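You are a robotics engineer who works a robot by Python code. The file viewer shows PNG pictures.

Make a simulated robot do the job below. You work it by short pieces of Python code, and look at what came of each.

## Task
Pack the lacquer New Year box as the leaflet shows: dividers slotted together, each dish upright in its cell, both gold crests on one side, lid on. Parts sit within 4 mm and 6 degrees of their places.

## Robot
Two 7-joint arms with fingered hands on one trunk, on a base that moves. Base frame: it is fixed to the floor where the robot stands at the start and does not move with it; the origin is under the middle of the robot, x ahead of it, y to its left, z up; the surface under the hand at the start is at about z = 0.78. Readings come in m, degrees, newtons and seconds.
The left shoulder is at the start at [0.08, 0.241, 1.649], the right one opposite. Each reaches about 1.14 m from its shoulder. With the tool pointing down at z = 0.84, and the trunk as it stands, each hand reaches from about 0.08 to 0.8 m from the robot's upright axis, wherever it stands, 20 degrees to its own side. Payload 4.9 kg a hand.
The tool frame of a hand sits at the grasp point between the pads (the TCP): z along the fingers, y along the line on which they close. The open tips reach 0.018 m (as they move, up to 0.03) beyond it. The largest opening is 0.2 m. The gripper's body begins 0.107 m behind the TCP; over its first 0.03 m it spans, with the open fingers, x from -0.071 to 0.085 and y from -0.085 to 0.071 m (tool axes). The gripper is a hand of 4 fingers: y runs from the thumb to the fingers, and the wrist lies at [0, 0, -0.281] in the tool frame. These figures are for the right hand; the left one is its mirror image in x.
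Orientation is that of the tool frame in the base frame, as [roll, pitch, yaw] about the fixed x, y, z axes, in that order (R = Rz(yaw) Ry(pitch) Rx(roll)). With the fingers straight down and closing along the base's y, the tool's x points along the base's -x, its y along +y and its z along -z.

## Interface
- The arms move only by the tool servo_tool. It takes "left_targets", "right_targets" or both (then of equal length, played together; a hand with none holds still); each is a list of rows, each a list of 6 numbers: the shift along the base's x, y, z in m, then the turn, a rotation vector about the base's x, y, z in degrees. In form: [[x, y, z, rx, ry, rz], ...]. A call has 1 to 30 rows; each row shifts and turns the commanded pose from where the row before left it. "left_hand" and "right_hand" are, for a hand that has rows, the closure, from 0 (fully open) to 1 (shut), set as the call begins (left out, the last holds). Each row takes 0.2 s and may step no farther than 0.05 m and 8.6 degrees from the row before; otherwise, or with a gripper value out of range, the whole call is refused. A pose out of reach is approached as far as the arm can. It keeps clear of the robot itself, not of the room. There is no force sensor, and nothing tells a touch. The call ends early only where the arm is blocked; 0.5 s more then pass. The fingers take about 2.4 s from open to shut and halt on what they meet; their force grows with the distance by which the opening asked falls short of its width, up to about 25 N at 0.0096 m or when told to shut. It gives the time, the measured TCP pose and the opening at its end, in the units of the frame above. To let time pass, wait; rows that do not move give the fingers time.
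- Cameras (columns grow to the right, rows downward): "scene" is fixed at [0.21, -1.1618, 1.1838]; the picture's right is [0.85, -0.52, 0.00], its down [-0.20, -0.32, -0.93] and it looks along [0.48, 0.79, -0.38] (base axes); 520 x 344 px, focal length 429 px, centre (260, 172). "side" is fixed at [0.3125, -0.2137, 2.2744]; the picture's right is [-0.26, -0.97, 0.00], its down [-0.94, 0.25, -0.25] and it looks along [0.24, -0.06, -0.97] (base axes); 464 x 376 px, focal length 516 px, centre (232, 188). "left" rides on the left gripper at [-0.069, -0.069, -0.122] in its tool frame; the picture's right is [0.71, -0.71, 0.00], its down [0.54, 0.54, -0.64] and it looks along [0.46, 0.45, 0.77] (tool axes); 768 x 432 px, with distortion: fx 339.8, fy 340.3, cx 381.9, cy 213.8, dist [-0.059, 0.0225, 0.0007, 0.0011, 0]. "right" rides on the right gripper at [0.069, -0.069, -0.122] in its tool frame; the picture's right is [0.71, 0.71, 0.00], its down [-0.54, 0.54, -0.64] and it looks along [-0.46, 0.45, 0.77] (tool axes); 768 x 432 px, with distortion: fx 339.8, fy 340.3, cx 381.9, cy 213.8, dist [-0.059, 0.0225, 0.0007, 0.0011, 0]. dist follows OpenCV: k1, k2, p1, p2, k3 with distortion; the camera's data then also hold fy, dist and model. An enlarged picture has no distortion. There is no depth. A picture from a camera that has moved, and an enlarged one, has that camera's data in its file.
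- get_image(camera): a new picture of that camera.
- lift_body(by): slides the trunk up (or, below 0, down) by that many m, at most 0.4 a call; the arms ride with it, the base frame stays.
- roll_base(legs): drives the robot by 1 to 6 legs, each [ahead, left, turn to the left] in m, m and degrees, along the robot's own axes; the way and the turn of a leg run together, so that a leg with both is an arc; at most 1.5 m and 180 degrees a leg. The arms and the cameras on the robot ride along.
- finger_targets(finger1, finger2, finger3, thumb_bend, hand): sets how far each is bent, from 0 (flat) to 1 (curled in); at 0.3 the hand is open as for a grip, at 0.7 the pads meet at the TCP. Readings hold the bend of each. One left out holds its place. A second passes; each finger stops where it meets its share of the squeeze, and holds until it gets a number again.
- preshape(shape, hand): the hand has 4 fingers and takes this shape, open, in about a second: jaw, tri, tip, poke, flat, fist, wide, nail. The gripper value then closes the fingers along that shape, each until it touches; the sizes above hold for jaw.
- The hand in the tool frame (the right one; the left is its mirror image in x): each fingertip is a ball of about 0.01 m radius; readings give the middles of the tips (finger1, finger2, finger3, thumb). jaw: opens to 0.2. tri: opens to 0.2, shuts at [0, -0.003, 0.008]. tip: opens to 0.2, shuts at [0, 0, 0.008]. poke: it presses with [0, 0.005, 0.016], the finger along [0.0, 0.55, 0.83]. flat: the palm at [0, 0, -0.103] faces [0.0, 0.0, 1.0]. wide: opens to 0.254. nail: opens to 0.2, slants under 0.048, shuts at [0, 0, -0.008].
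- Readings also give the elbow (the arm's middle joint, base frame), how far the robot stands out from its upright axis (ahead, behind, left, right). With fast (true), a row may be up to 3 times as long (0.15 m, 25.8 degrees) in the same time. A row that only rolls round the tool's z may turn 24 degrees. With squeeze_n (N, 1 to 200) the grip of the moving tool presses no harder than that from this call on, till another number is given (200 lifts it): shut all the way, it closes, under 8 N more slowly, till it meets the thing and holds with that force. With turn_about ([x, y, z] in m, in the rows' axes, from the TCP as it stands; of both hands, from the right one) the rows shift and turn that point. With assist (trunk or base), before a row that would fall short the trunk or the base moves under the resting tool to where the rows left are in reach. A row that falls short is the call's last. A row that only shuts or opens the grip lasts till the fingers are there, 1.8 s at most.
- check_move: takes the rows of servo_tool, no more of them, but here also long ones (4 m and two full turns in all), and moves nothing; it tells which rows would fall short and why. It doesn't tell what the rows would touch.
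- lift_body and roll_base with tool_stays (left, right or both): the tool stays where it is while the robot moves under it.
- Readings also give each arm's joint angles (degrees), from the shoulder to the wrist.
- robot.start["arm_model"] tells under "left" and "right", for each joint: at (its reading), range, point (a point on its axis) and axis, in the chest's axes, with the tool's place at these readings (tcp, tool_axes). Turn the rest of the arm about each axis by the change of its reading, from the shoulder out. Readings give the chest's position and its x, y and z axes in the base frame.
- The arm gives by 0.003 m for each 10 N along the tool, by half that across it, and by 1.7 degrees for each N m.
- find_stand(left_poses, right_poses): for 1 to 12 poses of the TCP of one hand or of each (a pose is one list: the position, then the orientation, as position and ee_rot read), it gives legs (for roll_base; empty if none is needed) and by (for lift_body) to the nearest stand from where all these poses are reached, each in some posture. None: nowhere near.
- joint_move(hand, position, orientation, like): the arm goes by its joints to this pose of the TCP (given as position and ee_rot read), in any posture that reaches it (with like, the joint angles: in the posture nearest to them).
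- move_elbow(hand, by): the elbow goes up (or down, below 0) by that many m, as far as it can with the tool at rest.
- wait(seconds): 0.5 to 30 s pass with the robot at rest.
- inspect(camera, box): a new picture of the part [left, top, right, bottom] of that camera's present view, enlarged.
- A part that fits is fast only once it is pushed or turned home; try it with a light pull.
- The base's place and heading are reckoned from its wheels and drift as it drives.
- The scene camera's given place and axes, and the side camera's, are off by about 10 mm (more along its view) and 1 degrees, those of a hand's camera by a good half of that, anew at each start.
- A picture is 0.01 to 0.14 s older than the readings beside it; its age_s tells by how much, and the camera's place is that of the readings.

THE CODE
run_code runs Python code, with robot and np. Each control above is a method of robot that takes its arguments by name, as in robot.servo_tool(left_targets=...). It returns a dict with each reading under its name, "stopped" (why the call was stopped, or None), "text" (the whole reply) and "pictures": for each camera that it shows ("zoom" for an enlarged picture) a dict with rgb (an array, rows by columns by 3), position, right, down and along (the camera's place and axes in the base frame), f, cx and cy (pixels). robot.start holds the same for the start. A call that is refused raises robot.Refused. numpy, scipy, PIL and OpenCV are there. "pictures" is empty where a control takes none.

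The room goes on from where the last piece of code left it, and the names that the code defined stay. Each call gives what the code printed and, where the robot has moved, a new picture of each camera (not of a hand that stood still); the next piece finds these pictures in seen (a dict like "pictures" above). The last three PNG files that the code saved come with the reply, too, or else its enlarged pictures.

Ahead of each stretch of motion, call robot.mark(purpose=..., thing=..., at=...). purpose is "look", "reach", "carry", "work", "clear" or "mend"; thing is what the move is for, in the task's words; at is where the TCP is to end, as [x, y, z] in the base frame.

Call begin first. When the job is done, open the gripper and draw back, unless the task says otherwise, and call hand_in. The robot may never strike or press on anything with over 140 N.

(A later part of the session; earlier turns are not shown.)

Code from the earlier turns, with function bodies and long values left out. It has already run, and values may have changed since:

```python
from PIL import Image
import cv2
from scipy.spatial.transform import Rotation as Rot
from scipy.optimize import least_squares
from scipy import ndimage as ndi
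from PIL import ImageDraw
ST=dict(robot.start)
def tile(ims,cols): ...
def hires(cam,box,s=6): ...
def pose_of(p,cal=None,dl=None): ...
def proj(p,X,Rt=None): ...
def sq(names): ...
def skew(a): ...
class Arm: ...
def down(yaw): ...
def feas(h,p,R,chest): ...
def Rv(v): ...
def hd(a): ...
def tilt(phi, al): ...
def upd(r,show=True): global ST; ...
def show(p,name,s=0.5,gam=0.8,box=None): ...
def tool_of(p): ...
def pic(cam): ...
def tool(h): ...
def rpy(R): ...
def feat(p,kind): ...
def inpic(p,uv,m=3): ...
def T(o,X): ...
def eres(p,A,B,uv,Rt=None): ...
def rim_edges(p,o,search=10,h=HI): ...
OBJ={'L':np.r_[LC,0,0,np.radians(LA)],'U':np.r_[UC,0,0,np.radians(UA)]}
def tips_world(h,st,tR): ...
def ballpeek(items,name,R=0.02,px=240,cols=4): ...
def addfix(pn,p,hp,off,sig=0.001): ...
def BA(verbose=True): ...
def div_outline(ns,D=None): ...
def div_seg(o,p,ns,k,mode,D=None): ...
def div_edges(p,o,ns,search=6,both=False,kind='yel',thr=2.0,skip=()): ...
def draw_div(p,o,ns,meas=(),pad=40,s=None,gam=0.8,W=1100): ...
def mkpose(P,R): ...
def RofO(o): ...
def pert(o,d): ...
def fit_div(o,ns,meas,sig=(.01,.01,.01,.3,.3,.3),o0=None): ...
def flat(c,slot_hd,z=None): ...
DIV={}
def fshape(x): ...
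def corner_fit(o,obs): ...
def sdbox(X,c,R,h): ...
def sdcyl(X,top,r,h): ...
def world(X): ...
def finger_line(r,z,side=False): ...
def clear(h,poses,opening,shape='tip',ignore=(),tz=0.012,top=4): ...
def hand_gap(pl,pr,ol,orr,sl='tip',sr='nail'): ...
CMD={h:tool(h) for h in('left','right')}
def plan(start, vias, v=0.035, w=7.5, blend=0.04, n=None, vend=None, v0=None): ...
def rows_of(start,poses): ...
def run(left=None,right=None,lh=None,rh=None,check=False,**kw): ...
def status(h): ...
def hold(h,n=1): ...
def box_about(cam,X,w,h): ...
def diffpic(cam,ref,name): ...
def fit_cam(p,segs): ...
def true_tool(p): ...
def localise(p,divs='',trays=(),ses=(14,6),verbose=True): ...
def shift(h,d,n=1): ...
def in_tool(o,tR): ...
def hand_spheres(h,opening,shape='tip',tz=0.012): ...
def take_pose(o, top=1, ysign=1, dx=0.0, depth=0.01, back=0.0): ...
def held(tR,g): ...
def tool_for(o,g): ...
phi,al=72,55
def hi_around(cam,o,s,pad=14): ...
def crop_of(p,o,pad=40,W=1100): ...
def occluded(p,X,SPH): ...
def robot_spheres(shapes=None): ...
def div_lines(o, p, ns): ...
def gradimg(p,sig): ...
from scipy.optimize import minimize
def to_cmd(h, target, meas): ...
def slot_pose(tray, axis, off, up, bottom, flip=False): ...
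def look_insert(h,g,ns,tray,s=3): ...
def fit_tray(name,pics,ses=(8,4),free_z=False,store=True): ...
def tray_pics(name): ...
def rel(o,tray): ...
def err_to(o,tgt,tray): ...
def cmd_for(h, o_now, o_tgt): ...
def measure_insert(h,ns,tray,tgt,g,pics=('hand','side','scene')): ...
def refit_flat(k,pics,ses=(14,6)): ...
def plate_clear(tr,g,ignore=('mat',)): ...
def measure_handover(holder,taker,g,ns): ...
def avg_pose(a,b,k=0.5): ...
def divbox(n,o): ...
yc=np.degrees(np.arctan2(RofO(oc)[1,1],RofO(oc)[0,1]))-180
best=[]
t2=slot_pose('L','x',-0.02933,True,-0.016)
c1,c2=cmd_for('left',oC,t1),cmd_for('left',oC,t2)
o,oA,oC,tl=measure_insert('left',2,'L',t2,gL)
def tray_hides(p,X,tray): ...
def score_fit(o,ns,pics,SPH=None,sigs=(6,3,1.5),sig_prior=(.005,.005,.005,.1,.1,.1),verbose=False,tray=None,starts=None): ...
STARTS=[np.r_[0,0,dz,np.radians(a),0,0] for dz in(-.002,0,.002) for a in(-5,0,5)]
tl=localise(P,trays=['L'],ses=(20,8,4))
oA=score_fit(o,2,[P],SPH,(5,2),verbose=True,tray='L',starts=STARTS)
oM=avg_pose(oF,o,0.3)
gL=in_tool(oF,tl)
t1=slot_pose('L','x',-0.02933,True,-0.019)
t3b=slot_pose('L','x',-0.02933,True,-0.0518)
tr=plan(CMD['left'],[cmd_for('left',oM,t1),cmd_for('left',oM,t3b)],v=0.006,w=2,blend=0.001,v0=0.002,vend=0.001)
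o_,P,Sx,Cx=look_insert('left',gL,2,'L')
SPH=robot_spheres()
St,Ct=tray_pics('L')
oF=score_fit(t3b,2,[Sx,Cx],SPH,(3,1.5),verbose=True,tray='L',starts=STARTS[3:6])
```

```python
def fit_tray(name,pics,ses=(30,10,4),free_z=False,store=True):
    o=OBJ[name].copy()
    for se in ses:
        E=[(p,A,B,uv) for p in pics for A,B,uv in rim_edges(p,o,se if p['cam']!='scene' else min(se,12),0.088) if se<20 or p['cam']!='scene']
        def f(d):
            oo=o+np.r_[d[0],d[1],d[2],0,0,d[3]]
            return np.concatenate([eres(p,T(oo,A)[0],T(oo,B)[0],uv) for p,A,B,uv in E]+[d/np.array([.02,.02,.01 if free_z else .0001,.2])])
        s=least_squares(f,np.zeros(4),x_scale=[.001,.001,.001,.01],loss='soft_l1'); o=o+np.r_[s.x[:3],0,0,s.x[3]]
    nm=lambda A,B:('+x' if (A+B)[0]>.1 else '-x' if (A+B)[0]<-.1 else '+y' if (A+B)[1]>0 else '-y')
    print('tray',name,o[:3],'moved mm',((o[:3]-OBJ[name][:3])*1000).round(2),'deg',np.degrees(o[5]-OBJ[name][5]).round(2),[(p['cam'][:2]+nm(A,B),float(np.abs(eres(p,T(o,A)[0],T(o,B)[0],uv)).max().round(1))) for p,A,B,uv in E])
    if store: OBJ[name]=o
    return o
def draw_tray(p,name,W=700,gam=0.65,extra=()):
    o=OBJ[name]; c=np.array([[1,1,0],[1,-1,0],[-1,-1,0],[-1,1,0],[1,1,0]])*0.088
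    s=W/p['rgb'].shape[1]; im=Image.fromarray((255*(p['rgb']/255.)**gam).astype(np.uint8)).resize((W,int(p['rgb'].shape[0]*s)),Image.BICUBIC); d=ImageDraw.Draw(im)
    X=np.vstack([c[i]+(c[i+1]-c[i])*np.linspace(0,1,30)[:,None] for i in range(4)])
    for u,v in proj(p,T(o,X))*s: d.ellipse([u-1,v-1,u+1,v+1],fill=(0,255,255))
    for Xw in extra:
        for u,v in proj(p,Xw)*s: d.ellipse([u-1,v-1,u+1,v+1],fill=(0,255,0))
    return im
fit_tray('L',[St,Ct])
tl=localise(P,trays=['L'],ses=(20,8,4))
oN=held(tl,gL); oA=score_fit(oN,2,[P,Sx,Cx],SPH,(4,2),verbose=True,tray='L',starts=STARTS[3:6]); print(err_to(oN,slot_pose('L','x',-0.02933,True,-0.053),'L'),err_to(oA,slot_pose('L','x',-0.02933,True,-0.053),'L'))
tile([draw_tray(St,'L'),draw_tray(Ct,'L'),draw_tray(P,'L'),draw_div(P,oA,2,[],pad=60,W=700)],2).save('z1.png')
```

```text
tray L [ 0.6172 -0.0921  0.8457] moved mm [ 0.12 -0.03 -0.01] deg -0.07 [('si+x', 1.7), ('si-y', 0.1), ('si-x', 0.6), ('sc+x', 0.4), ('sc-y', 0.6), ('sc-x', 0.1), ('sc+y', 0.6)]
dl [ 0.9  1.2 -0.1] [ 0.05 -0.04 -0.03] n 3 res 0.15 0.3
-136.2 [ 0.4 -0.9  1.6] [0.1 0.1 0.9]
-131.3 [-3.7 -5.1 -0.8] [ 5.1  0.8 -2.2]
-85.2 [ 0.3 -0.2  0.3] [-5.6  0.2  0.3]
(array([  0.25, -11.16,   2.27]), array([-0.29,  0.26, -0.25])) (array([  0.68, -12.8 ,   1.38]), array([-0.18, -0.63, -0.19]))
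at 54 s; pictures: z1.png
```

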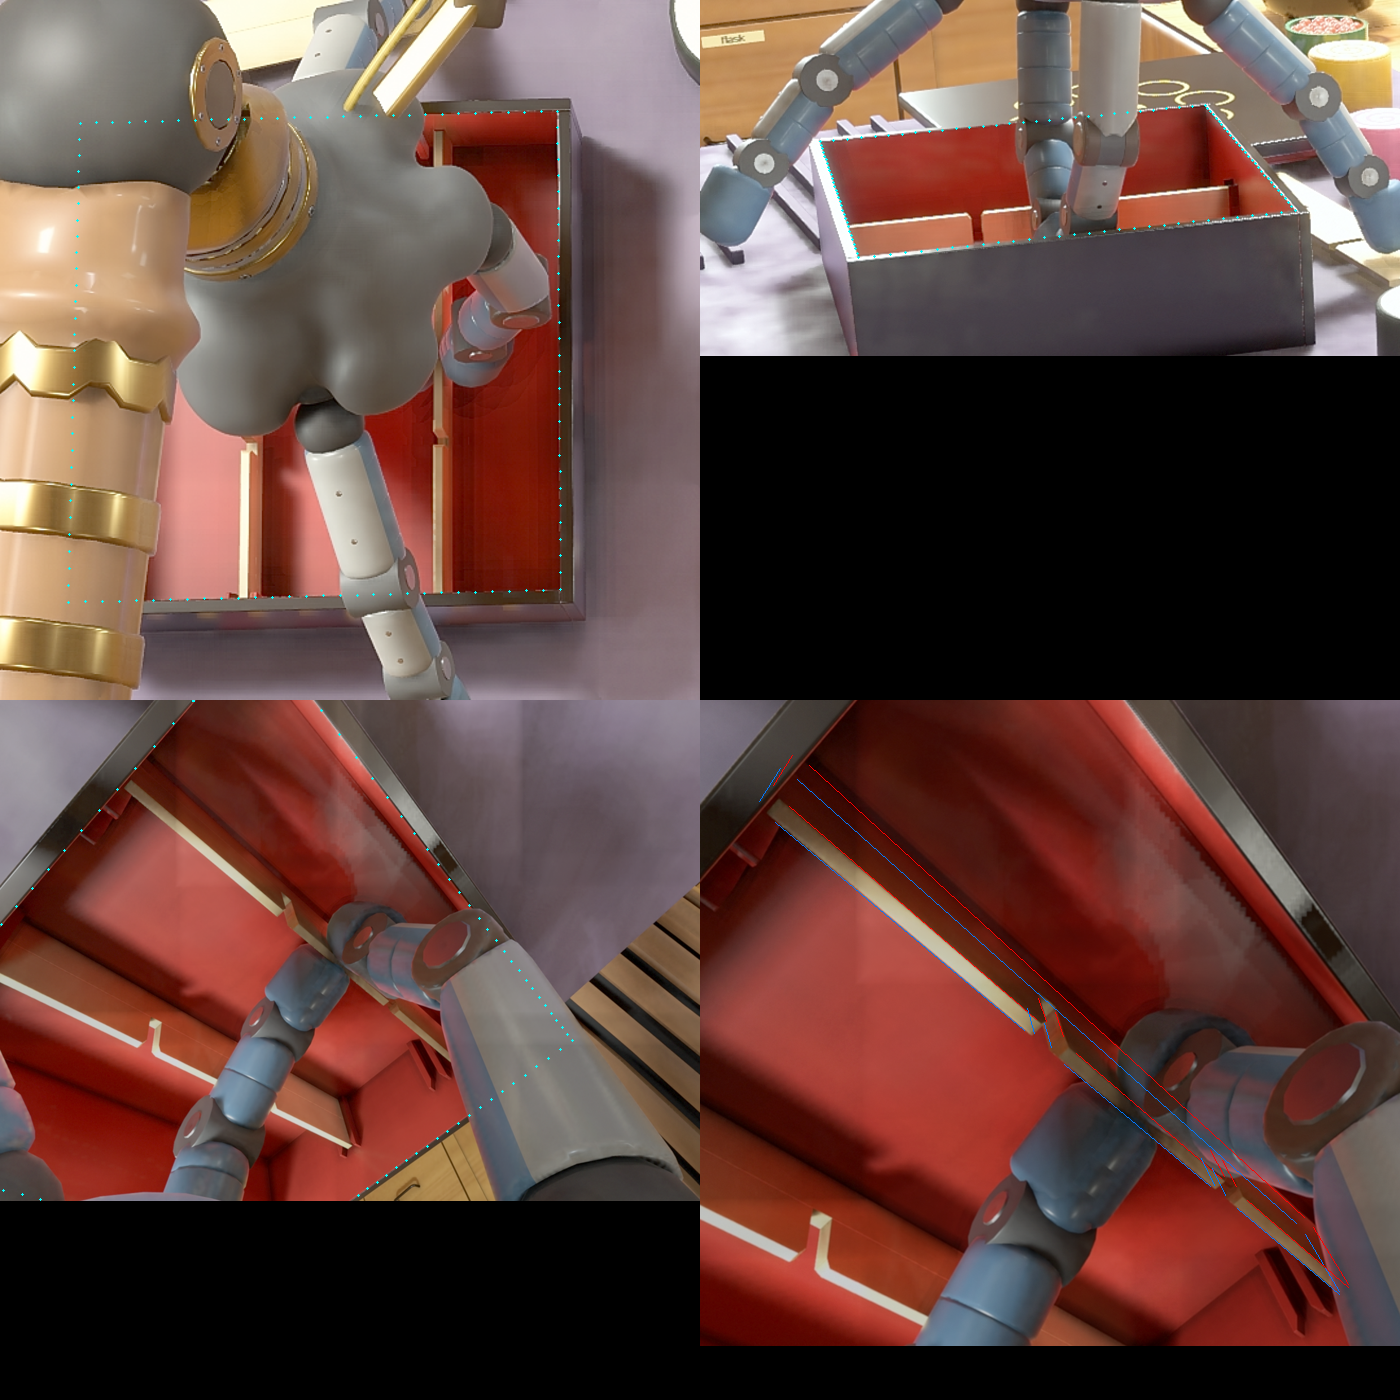

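```python
oM=oA.copy(); oM[3:]=avg_pose(oA,oN,0.5)[3:]; oM[:3]-=RofO(OBJ['L'])[:,0]*0.0003; gL=in_tool(oM,tl)
t2=slot_pose('L','x',-0.02933,True,-0.016); c2=cmd_for('left',oM,t2)
robot.mark(purpose='mend',thing='second divider',at=c2[0].tolist())
p0,R0c=CMD['left']
r=run(left=plan(CMD['left'],[(np.r_[p0[:2],c2[0][2]],R0c),c2],v=0.01,w=2,blend=0.002,v0=0.002,vend=0.001))
def measure_insert(h,ns,tray,tgt,g,starts=STARTS[3:6]):
    St,Ct=tray_pics(tray); fit_tray(tray,[St,Ct])
    o,P,Sx,Cx=look_insert(h,g,ns,tray)
    tl=localise(P,trays=[tray],ses=(20,8,4)); SPH=robot_spheres(); o=held(tl,g); tg=tgt() 
    oF=score_fit(o,ns,[Sx,Cx],SPH,(3,1.5),tray=tray,starts=STARTS); oC=score_fit(o,ns,[P,Sx,Cx],SPH,(3,1.5),tray=tray,starts=starts+[np.r_[RofO(o).T@(oF[:3]-o[:3]),Rot.from_matrix(RofO(o).T@RofO(oF)).as_rotvec()]])
    for n,oo in(('rigid',o),('fixed',oF),('all',oC)): print(n,err_to(oo,tg,tray))
    draw_div(P,oC,ns,[],pad=110,W=1000,gam=0.65).save('z1.png')
    tile([draw_div(p,oC,ns,[],pad=60,W=700) for p in(Sx,Cx)],2).save('z2.png')
    return o,oF,oC,tl
o,oF,oC,tl=measure_insert('left',2,'L',lambda:slot_pose('L','x',-0.02933,True,-0.016),gL)
```

```text
left t=55.2 [ 0.6134 -0.1199  0.8589] err mm [-0.9 -0.6  0.3] deg [-0.07 -0.18 -0.17] open 0.1257 q [-16.1, 6.3, -2.7, 89.4, 15.4, -100.9, 102.3] chest z 1.5696
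   tips [[-0.1401, 0.0002, -0.0104], [-0.0009, 0.0079, 0.0028], [0.1404, 0.0006, -0.0099], [0.0004, -0.0092, 0.0086]] [0.05, 0.72, 0.0, 0.7]
tray L [ 0.6174 -0.0921  0.8457] moved mm [ 0.15 -0.04 -0.01] deg 0.13 [('si+x', 0.8), ('si-y', 0.1), ('si-x', 0.2), ('sc+x', 0.1), ('sc-y', 0.5), ('sc-x', 0.8), ('sc+y', 0.5)]
dl [-0.   1.  -0.5] [ 0.07 -0.07  0.09] n 4 res 0.16 0.4
rigid (array([-0.6 , -0.12, -1.05]), array([ 0.26, -0.44, -0.26]))
fixed (array([-0.14, -0.05, -1.73]), array([-0.56,  0.44, -0.09]))
all (array([-0.6 , -0.08, -1.52]), array([ 0.05,  0.07, -0.02]))
at 55 s; pictures: scene, left, side, z1.png, z2.png
```

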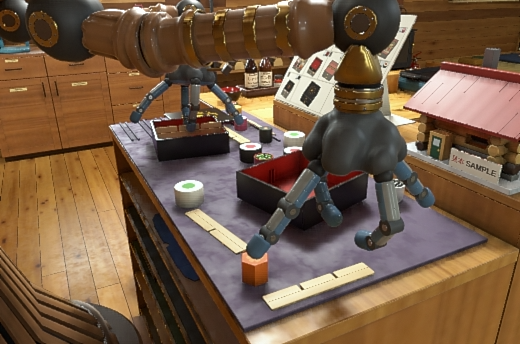

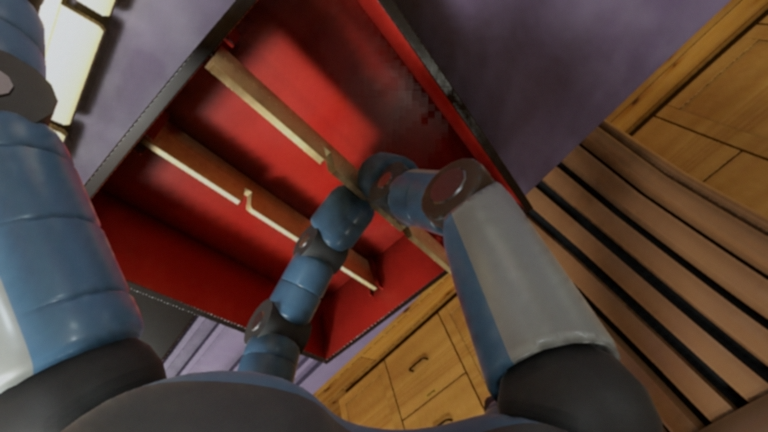

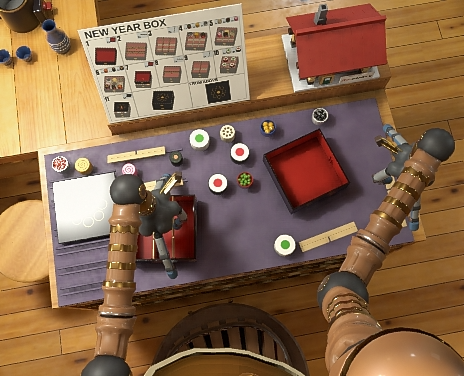

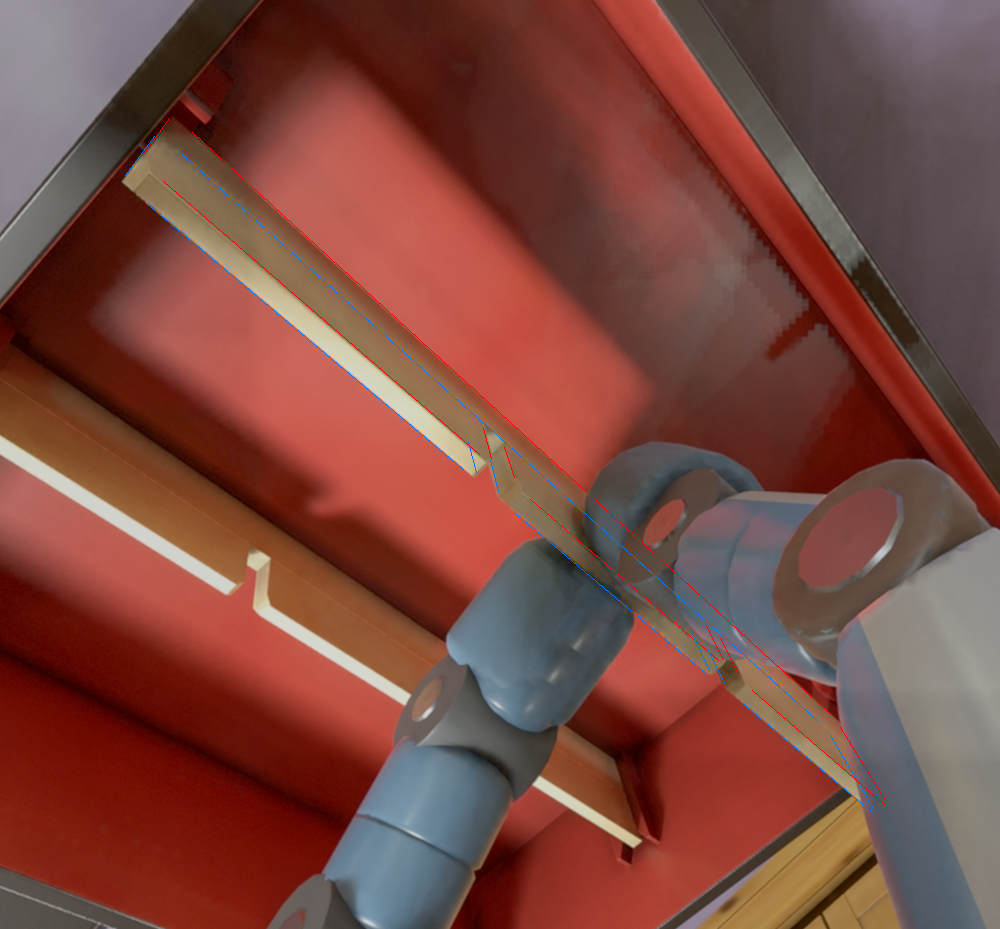

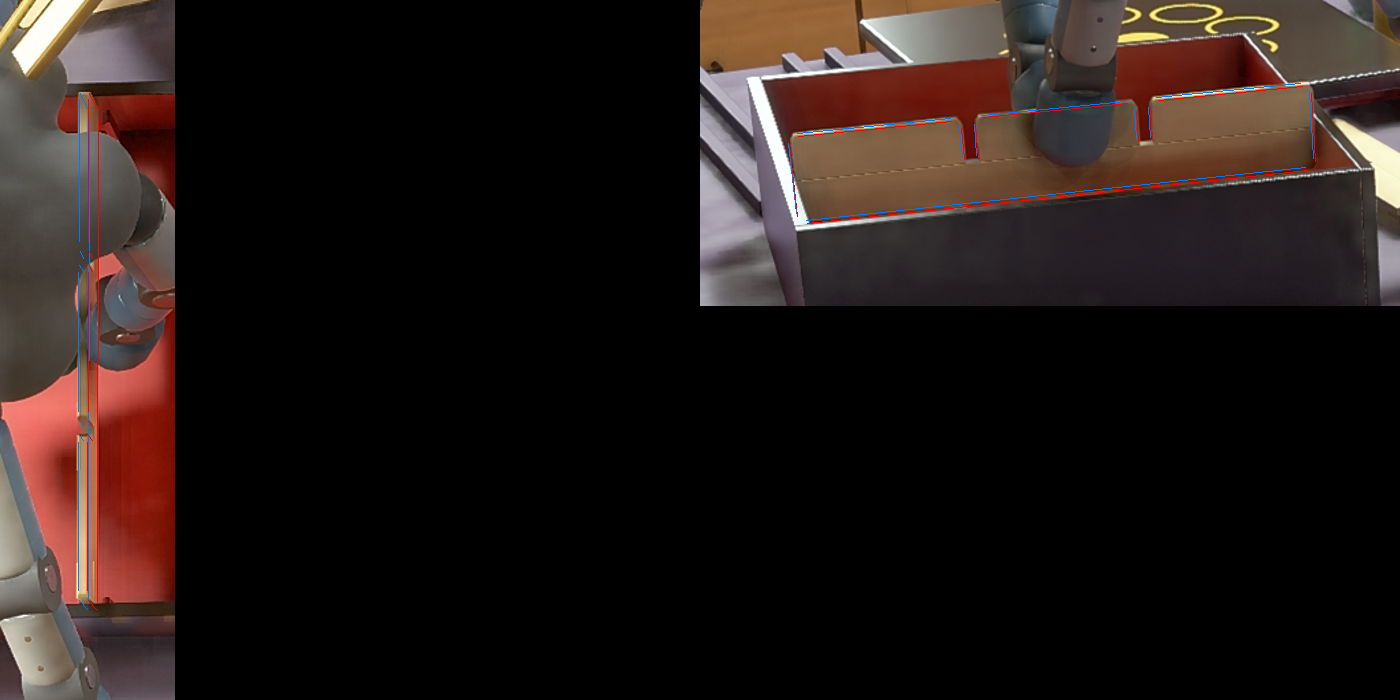

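```python
robot.mark(purpose='work',thing='second divider',at=(CMD['left'][0]-[0,0,0.034]).tolist())
r=run(left=plan(CMD['left'],[(CMD['left'][0]+RofO(OBJ['L'])[:,0]*0.0003+[0,0,-0.0342],CMD['left'][1])],v=0.006,v0=0.002,vend=0.001))
St,Ct=tray_pics('L'); fit_tray('L',[St,Ct])
P=hires('left',[110,0,640,380],2); show(P,'z1.png',1,0.6)
```

```text
left t=57.1 [ 0.614  -0.1197  0.8246] err mm [-0.6 -0.3  0.2] deg [-0.   -0.18 -0.19] open 0.1257 q [-16.1, 6.5, -2.7, 84.5, 15.2, -96.4, 101.1] chest z 1.5696
   tips [[-0.1401, 0.0002, -0.0104], [-0.0009, 0.0079, 0.0028], [0.1404, 0.0006, -0.0099], [0.0004, -0.0091, 0.0075]] [0.05, 0.72, 0.0, 0.7]
tray L [ 0.6174 -0.0921  0.8457] moved mm [ 0.02  0.01 -0.  ] deg 0.0 [('si+x', 0.6), ('si-y', 0.1), ('si-x', 0.2), ('sc+x', 0.2), ('sc-y', 0.7), ('sc-x', 0.4), ('sc+y', 0.7)]
at 57 s; pictures: scene, left, side, z1.png
```

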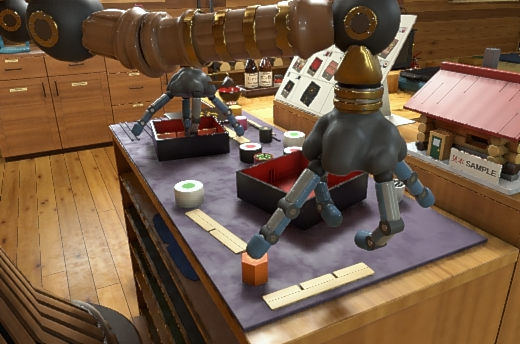

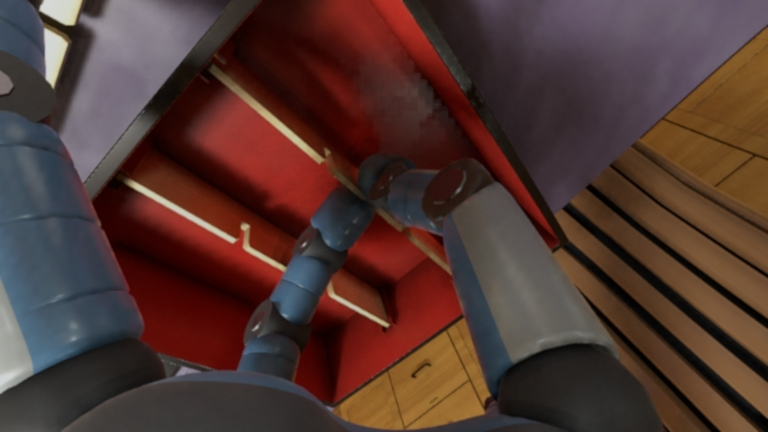

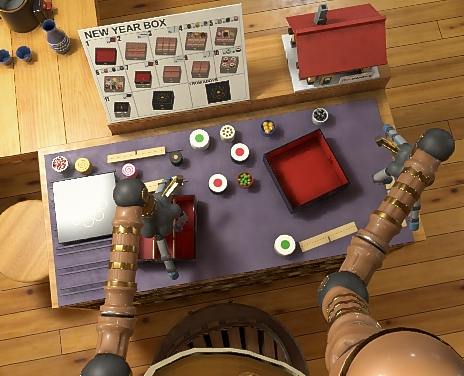

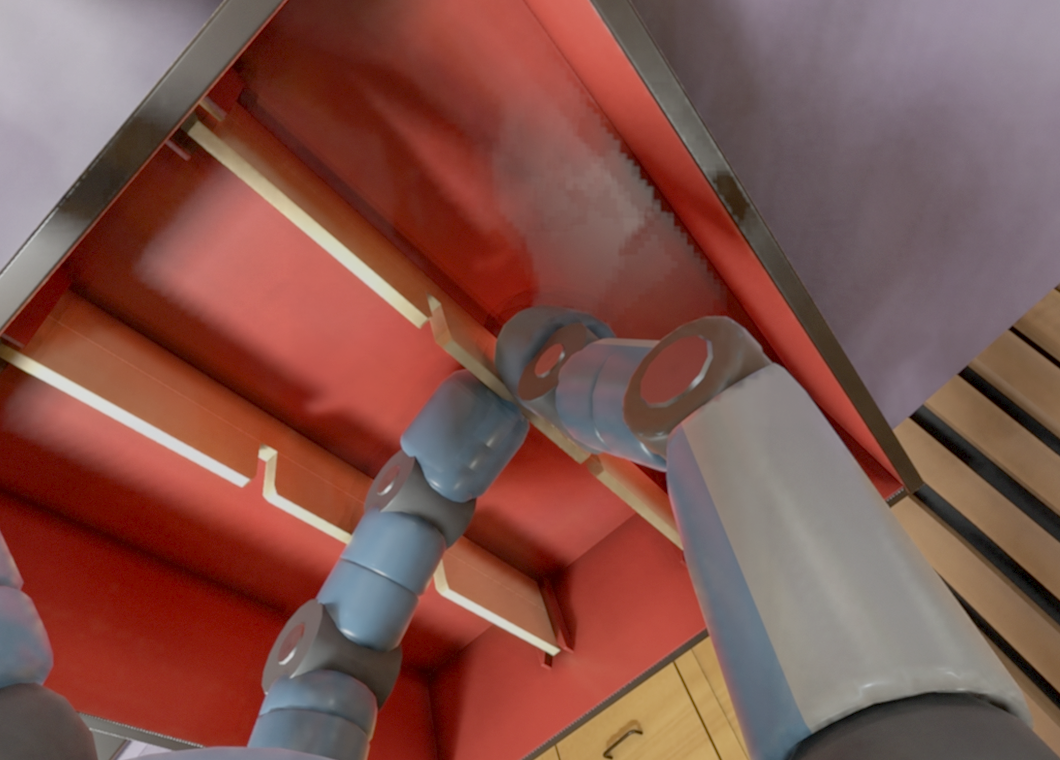

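```python
robot.mark(purpose='clear',thing='second divider',at=(CMD['left'][0]+[0,0,0.1]).tolist())
r=upd(robot.finger_targets(finger2=0.655,hand='left')); status('left')
St,Ct=tray_pics('L'); fit_tray('L',[St,Ct])
R4=hires('right',[100,0,560,330],3)
Cc=hi_around('scene',DIV['c'],6); DIV['c']=refit_flat('c',[Cc],(8,4))
t4=localise(R4,'cf',[],ses=(20,6)); print((t4[0]-CMD['right'][0])*1000,np.degrees(Rot.from_matrix(t4[1]@CMD['right'][1].T).as_rotvec()))
draw_div(R4,DIV['c'],2,[],pad=60,W=700).save('z1.png')
```

```text
left t=58.3 [ 0.6141 -0.1195  0.8247] err mm [-0.5 -0.   0.3] deg [-0.   -0.19 -0.16] open 0.1257 q [-16.0, 6.5, -2.7, 84.6, 15.2, -96.4, 101.1] chest z 1.5696
   tips [[-0.1401, 0.0002, -0.0104], [-0.0016, 0.0258, 0.0048], [0.1404, 0.0006, -0.0099], [-0.0003, -0.0105, 0.0074]] [0.05, 0.65, 0.0, 0.69]
tray L [ 0.6195 -0.0809  0.8457] moved mm [ 2.09 11.23 -0.  ] deg 0.17 [('si+x', 0.6), ('si-y', 0.1), ('si-x', 0.2), ('sc+x', 0.2), ('sc-y', 0.7), ('sc-x', 0.5), ('sc+y', 0.5)]
c moved [-0.1 -0.2  0.1] 0.0 n 10 res 0.2
dl [ 1.1 -1.3 -0.7] [ 0.04  0.01 -0.08] n 6 res 0.8 2.2
[-0.0847 -2.1563  0.2367] [ 0.0046  0.1334 -0.1772]
at 58 s; pictures: scene, side, z1.png
```

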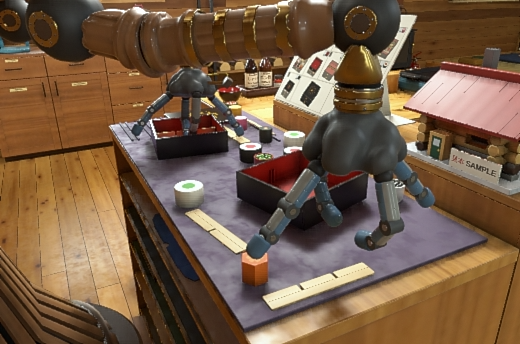

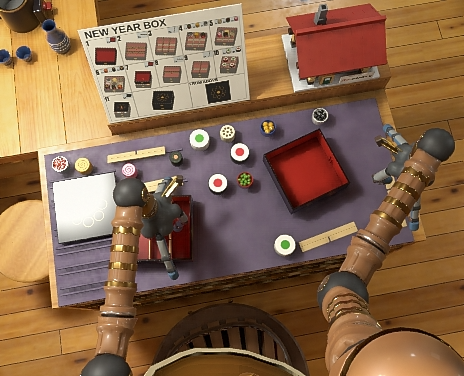

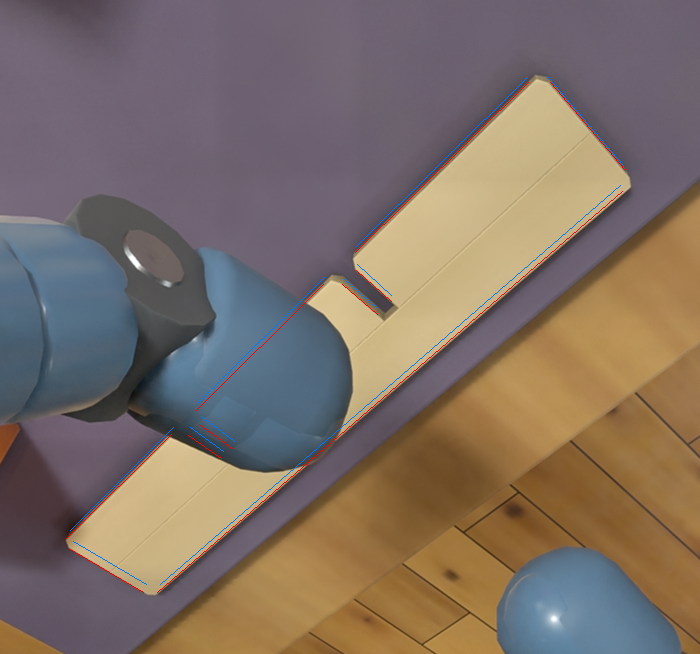

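```python
P=hires('left',[160,30,560,330],3); show(P,'z1.png',1,0.6)
Cx=hires('scene',box_about('scene',OBJ['L'][:3],110,70),6); show(Cx,'z2.png',1.6,0.6)
tl=localise(P,trays=['L'],ses=(20,8,4)); o2_=slot_pose('L','x',-0.02933,True,-0.053)
print(((tips_world('left',ST,tl)-o2_[:3])@RofO(o2_)*1000).round(1).tolist())
```

```text
dl [-0.4  1.3 -0.1] [0.03 0.01 0.05] n 2 res 0.12 0.2
[[142.7, 7.2, -4.1], [1.6, 6.0, -15.6], [-134.4, 46.0, 14.9], [3.6, 12.2, 20.2]]
at 58 s; pictures: z1.png, z2.png
```

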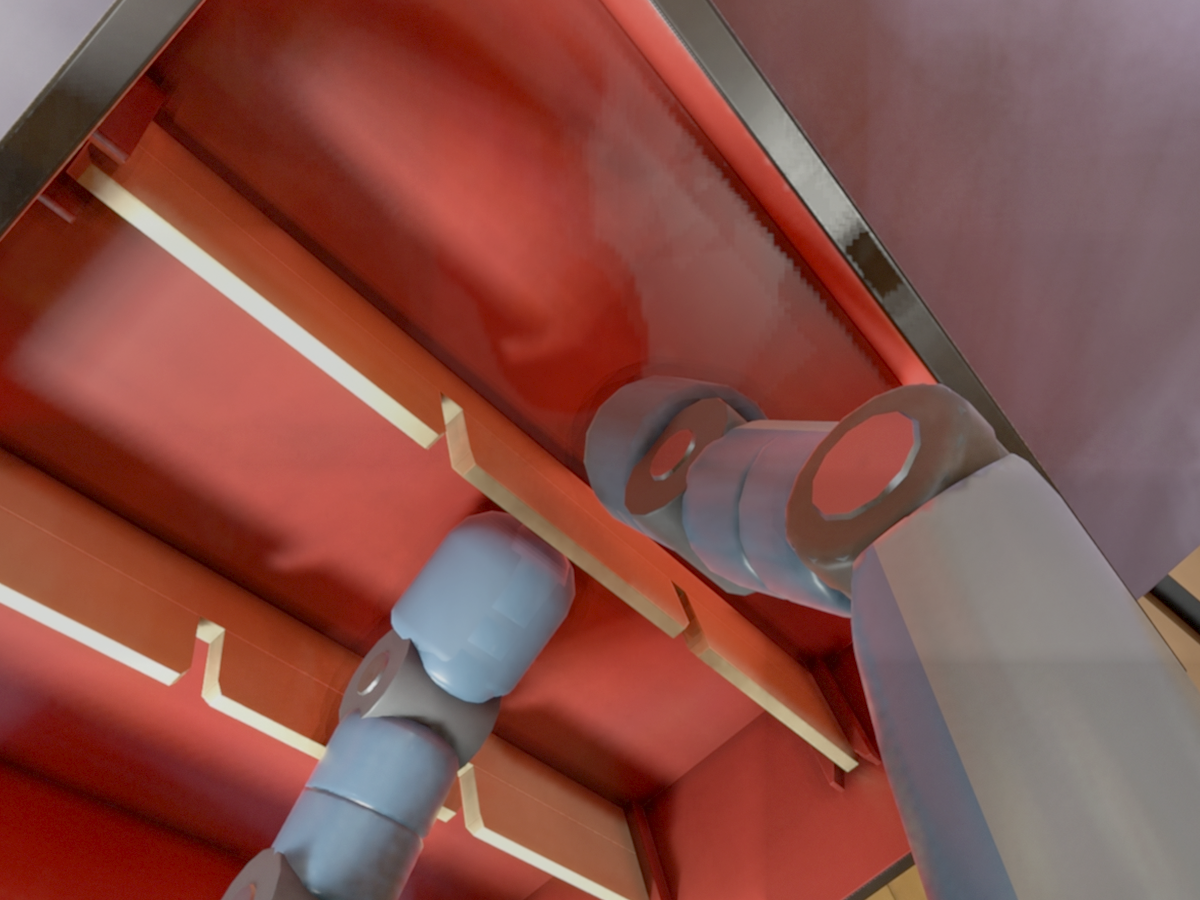

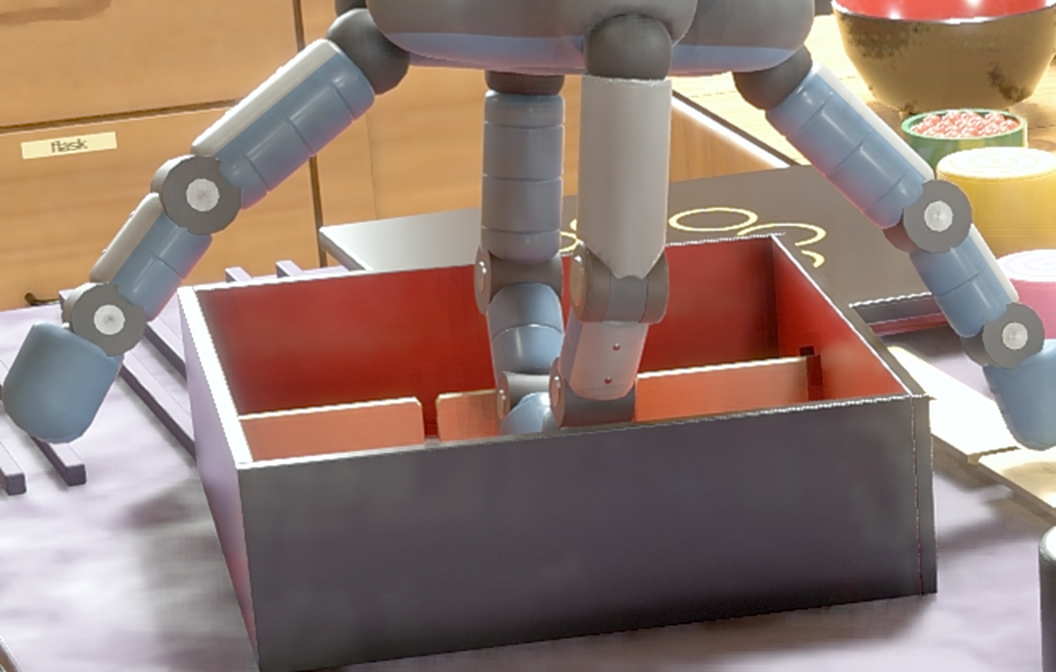

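```python
oc=DIV['c']; pc=T(oc,[0.042,0,0])[0]
off=t4[0]-CMD['right'][0]; off[2]=0.0006
g=np.r_[pc[:2],0.7875]-off
robot.mark(purpose='reach',thing='third divider',at=g.tolist())
trR=plan(CMD['right'],[(g+[0,0,0.03],down(yc)),(g,down(yc))],v=0.02,vend=0.001,blend=0.015)
p0,R0c=CMD['left']
trL=plan(CMD['left'],[(p0+[0,0,0.06],R0c),(np.array([0.622,-0.15,0.955]),tilt(phi,-15)@down(phi))],v=0.03,w=6,blend=0.02)
divbox('in1',slot_pose('L','x',0.02933,True,-0.053));divbox('in2',slot_pose('L','x',-0.02933,True,-0.053))
print(len(trR),len(trL),clear('right',trR,0.042,'nail'),clear('left',trL[1:],0.02,'tip'))
r=run(left=trL,right=trR)
R5=hires('right',[200,60,560,330],3)
ob2=refit_flat('c',[R5]); print(in_tool(ob2,tool_of(R5))[0]); draw_div(R5,ob2,2,[],pad=120,W=800).save('z1.png')
St,Ct=tray_pics('L'); fit_tray('L',[St,Ct]); tile([draw_tray(St,'L'),draw_tray(Ct,'L')],2).save('z2.png')
```

```text
6 7 [('mat', np.float64(-3.6), 'f1', 5), ('div_c', np.float64(3.2), 'f2', 5), ('carrot', np.float64(24.8), 'f2', 5), ('U', np.float64(43.0), 'f3', 4)] [('in2', np.float64(8.9), 'f1', 0), ('L', np.float64(14.9), 'f3', 0), ('div_d', np.float64(37.0), 'f2', 0), ('in1', np.float64(40.7), 'f1', 0)]
left t=60.1 [ 0.6219 -0.1505  0.9548] err mm [-0.1 -0.5 -0.2] deg [-0.06  0.02  0.03] open 0.1258 q [-17.4, 6.5, -4.4, 102.8, 16.2, -107.4, 98.9] chest z 1.5697
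   tips [[-0.1401, 0.0002, -0.0104], [-0.0006, 0.0213, 0.0083], [0.1404, 0.0006, -0.0099], [0.0001, -0.0059, 0.0044]] [0.05, 0.65, 0.0, 0.71]
right t=60.1 [ 0.5731 -0.7741  0.7888] err mm [-0.7 -2.   1.9] deg [ 0.08  0.02 -0.03] open 0.0426 q [26.8, 14.4, 24.3, 72.3, -5.8, -85.4, 45.1] chest z 1.5697
   tips [[0.1458, 0.0006, -0.0133], [0.0001, 0.0303, -0.0078], [-0.1443, 0.0, -0.0116], [-0.0002, -0.0298, -0.0078]] [0.0, 0.67, 0.0, 0.57]
c moved [-0.1  1.   0.7] -0.35 n 10 res 1.24
[-0.0415 -0.0008 -0.0017]
tray L [ 0.6195 -0.0809  0.8457] moved mm [ 0.01 -0.06  0.01] deg -0.06 [('si-y', 0.1), ('si-x', 0.4), ('sc+x', 0.4), ('sc-y', 0.7), ('sc-x', 0.6), ('sc+y', 0.4)]
at 60 s; pictures: scene, right, left, side, z1.png, z2.png
```

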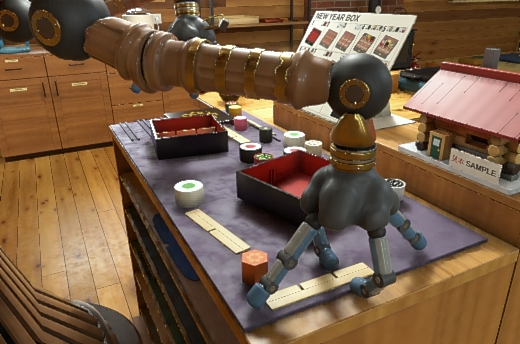

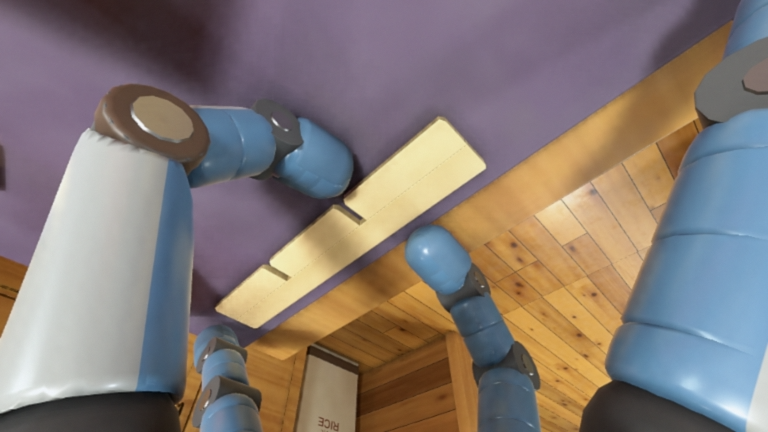

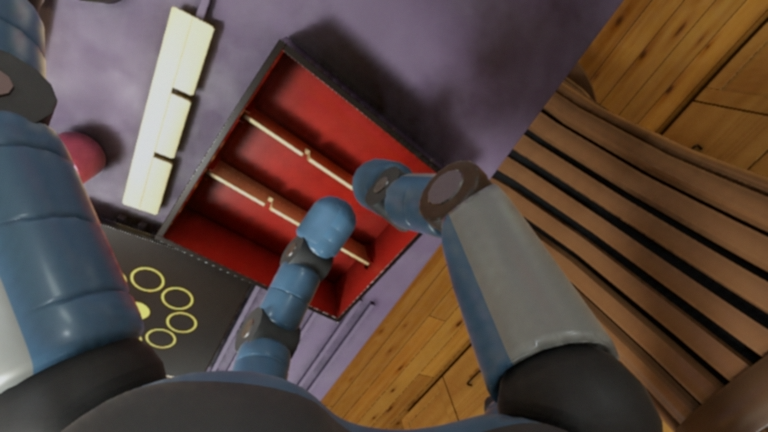

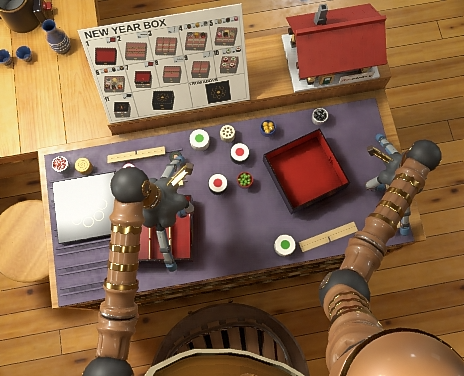

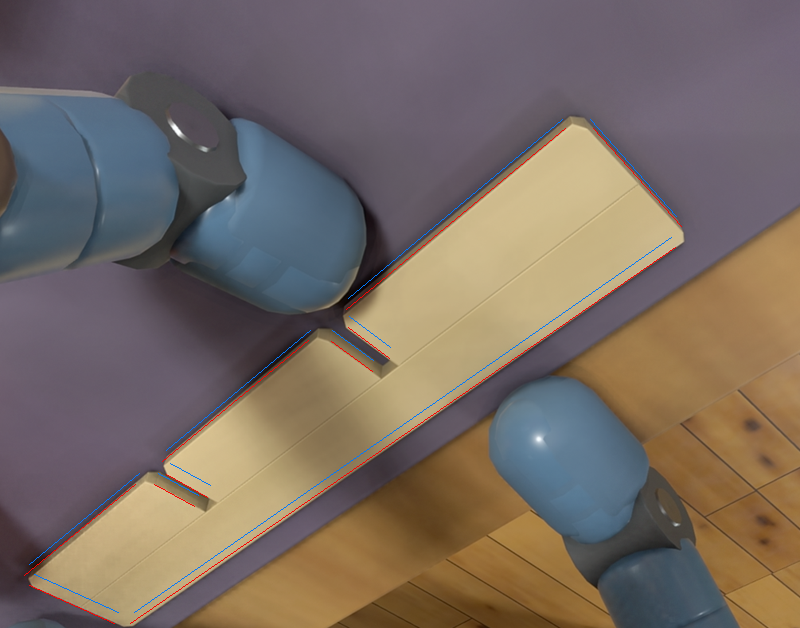

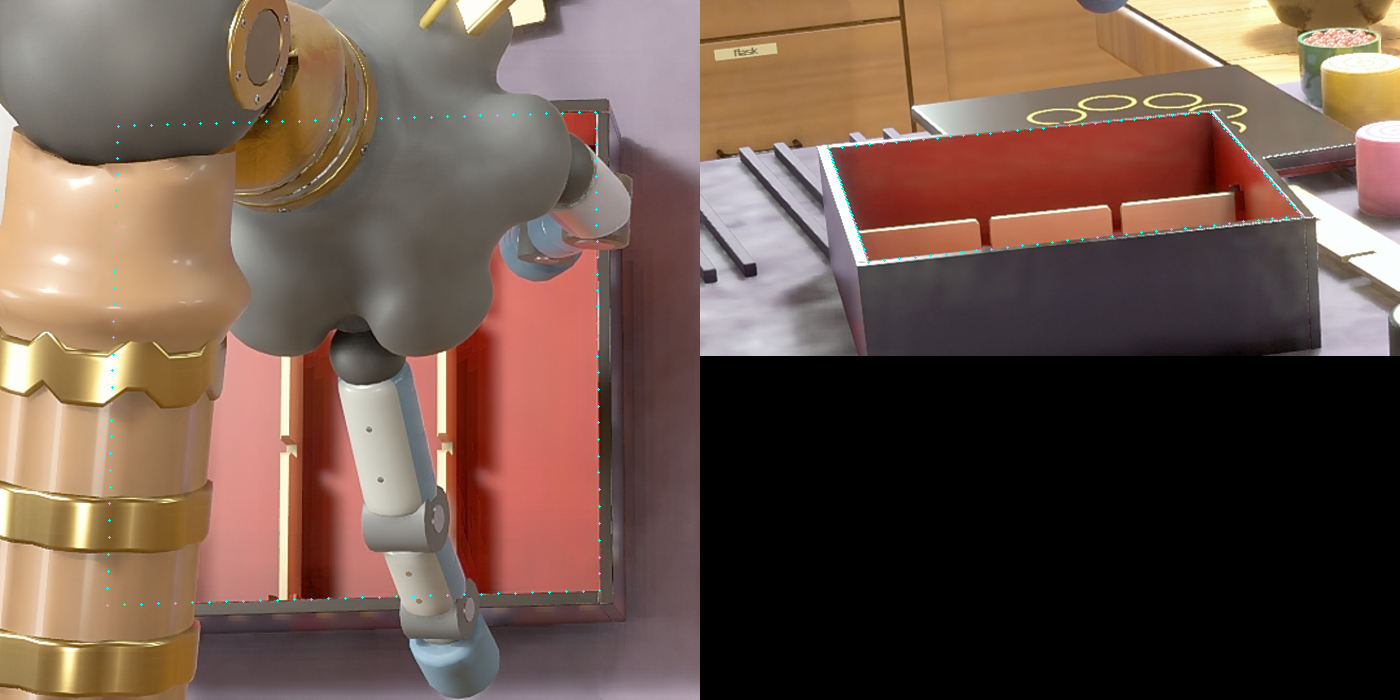

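```python
run(right=hold('right'),rh=1.0,squeeze_n=5)
robot.mark(purpose='carry',thing='third divider',at=[0.56,-0.30,0.94])
run(right=shift('right',[0,0,0.024],3))
g0=in_tool(ob2,tool_of(R5)); gA=(np.array([-0.042,0,0.0035]),Rv([0,3,0])@g0[1])
o=held(tool('right'),gA); P=hi_around('right',o,3,25); SPH=robot_spheres()
o2=score_fit(o,2,[P],SPH,(10,5,2),starts=[np.zeros(6),np.r_[0,0,0,0,.05,0],np.r_[0,0,0,0,-.05,0]],verbose=True); gA=in_tool(o2,tool_of(P)); print(gA); draw_div(P,o2,2,[],pad=80,W=900).save('z1.png')
```

```text
right t=60.8 [ 0.5733 -0.7738  0.789 ] err mm [-0.5 -1.7  2.1] deg [ 0.02  0.03 -0.03] open 0.0268 q [26.7, 14.4, 24.3, 72.3, -5.9, -85.4, 45.2] chest z 1.5697
   tips [[0.1458, 0.0006, -0.0133], [0.0002, 0.0234, -0.0089], [-0.1434, -0.0002, -0.011], [0.0, -0.0213, -0.0076]] [0.0, 0.7, 0.0, 0.6]
right t=61.9 [ 0.5721 -0.7727  0.8125] err mm [-1.7 -0.6  1.6] deg [-0.05  0.13  0.01] open 0.025 q [26.3, 13.7, 24.2, 76.3, -5.6, -88.7, 45.2] chest z 1.5696
   tips [[0.1281, -0.0004, -0.0009], [-0.0004, 0.0222, -0.0082], [-0.1309, 0.0005, -0.0012], [0.0001, -0.0219, -0.0081]] [0.18, 0.71, 0.14, 0.6]
-128.7 [-0.5 -0.6  0.1] [ 0.5 -1.2  0.3]
-128.7 [-0.5 -0.6  0.1] [ 0.5 -1.2  0.3]
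-118.9 [-0.4  0.2  1.5] [ 1.5 -0.5 -0.1]
(array([-0.0425,  0.0006,  0.0034]), array([[ 0.9972, -0.0003, -0.0742],
       [ 0.0003, -1.    ,  0.0079],
       [-0.0742, -0.0079, -0.9972]]))
at 62 s; pictures: scene, right, side, z1.png
```

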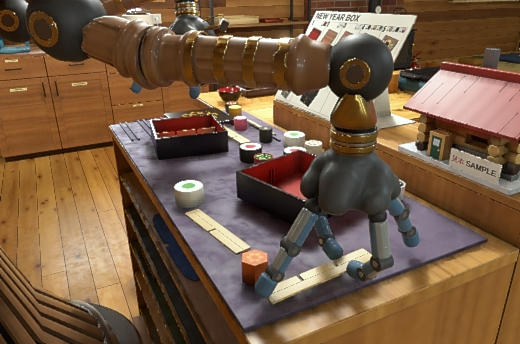

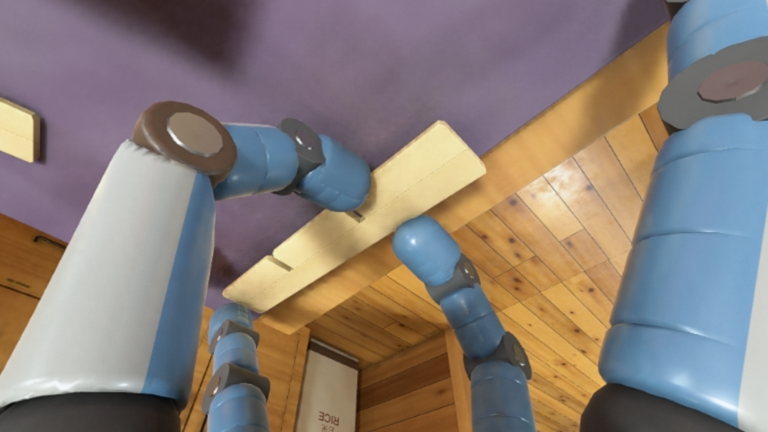

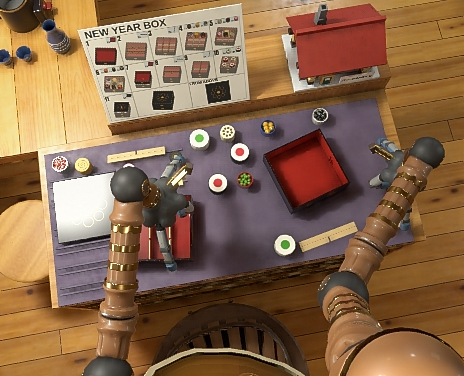

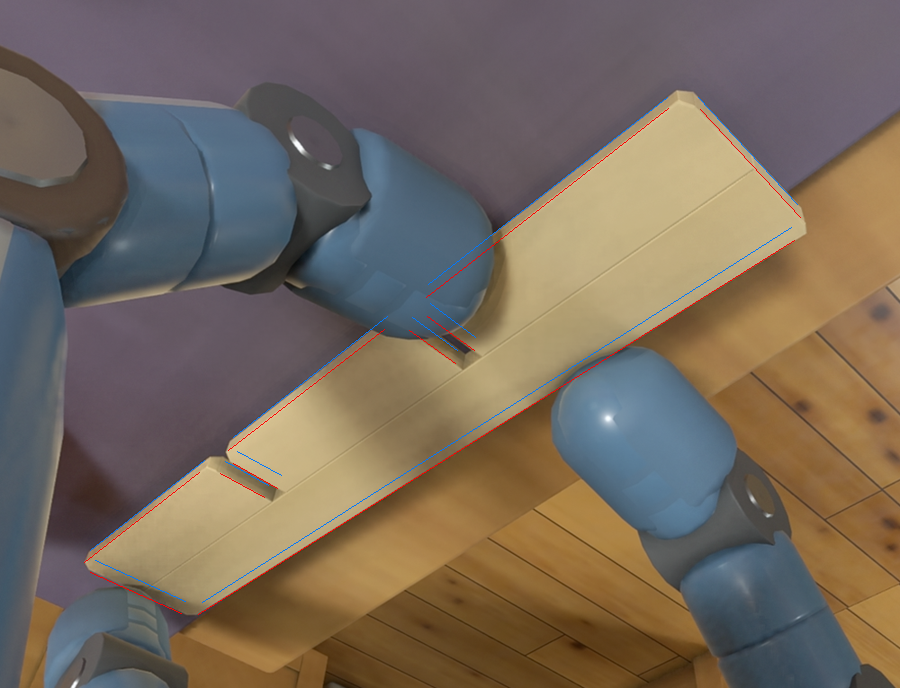

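```python
phi,al=56,55
oh=mkpose([0.59,-0.32,0.93],tilt(phi,al)@RofO(flat([0,0],phi+180)))
PR=tool_for(oh,gA); PL0=take_pose(oh,top=-1,dx=-0.003,back=0.055); PL=take_pose(oh,top=-1,dx=0.0,depth=0.008)
print(PR[0],rpy(PR[1]),PL[0],rpy(PL[1]),hand_gap(PL,PR,0.03,0.025,'tip','nailin'),hand_gap(PL,PR,0.003,0.025,'tipin','nailin'))
ch=np.array(ST['chest position']); print(feas('left',*PL0,ch)[:2],feas('right',*PR,ch)[:2])
p0,R0c=CMD['right']
trR=plan(CMD['right'],[(p0+[0,0,0.085],R0c),(np.array([0.545,-0.60,0.93]),down(-10)),(PR[0]-hd(phi)*0.10+[0,0,0.008],tilt(phi,35)@down(phi-10)),PR],v=0.04,w=7.8,blend=0.05)
trL=hold('left',len(trR)-12)+plan(CMD['left'],[PL0],v=0.03,w=6,n=12)
print(len(trR),clear('right',trR,0.025,'nailin',ignore=('div_c',)),clear('left',trL,0.033,'tip'),plate_clear(trR,gA,('mat','div_c')),min(hand_gap(a,b,0.033,0.025,'tip','nailin') for a,b in zip(trL,trR)))
print(robot.check_move(left_targets=rows_of(CMD['left'],trL[-30:]),right_targets=rows_of(CMD['right'],trR[-30:]))['text'])
```

```text
[ 0.5543 -0.2966  0.9297] [124.4723   2.426  142.5014] [ 0.5948 -0.3128  0.9423] [-145.    0.  146.] (np.float64(10.2), 'f0', 'f0') (np.float64(16.1), 'f0', 'f0')
(np.float64(15.418205211335616), array([  1.0751,  19.9793, -36.0342,  86.8445,  47.4891, -99.5818,  99.2231])) (np.float64(33.421186488100446), array([  8.814 , -27.2664,   7.6777, 113.5788,  57.7626, -69.0149, -82.0787]))
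27 [('mat', np.float64(21.4), 'f0', 0), ('carrot', np.float64(26.0), 'f2', 0), ('U', np.float64(47.7), 'f0', 6), ('G1', np.float64(68.4), 'f3', 25)] [('L', np.float64(84.9), 'f1', 17), ('in2', np.float64(102.5), 'f1', 0), ('in1', np.float64(122.0), 'f1', 0), ('kelp', np.float64(131.0), 'f2', 0)] (np.float64(0.0233), 'carrot', 0) (np.float64(21.2), 'f3', 'f1')
every row is in reach
left fingertips at the last pose, as now bent (base frame): [[0.734, -0.363, 0.994], [0.622, -0.279, 0.966], [0.501, -0.207, 0.993], [0.61, -0.296, 0.985]]
right fingertips at the last pose, as now bent (base frame): [[0.453, -0.219, 0.925], [0.557, -0.292, 0.953], [0.657, -0.378, 0.937], [0.543, -0.312, 0.918]]
at 62 s; pictures: scene, side
```

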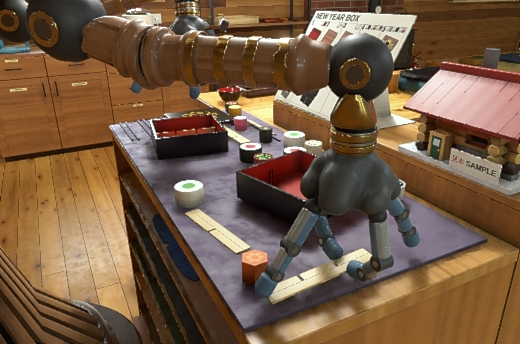

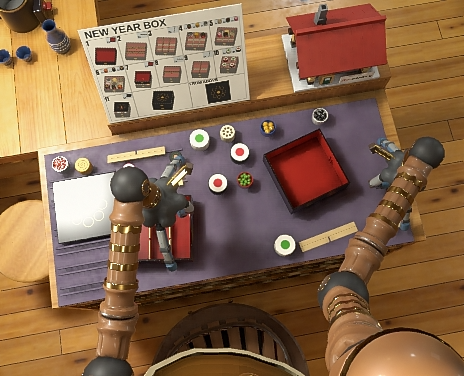

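```python
robot.mark(purpose='reach',thing='third divider',at=PL[0].tolist())
r=run(left=hold('left'),lh=0.85); print(ST['left_shape'])
```

```text
left t=62.7 [ 0.6219 -0.1504  0.9546] err mm [-0.1 -0.4 -0.4] deg [-0.1   0.09  0.08] open 0.0302 q [-17.4, 6.5, -4.4, 102.8, 16.3, -107.4, 98.9] chest z 1.5696
   tips [[-0.146, -0.0006, -0.0131], [0.0, 0.0234, 0.0078], [0.1453, 0.0003, -0.0125], [0.0005, -0.0257, 0.0077]] [0.0, 0.64, 0.0, 0.64]
tip
at 63 s; pictures: scene, left, side
```

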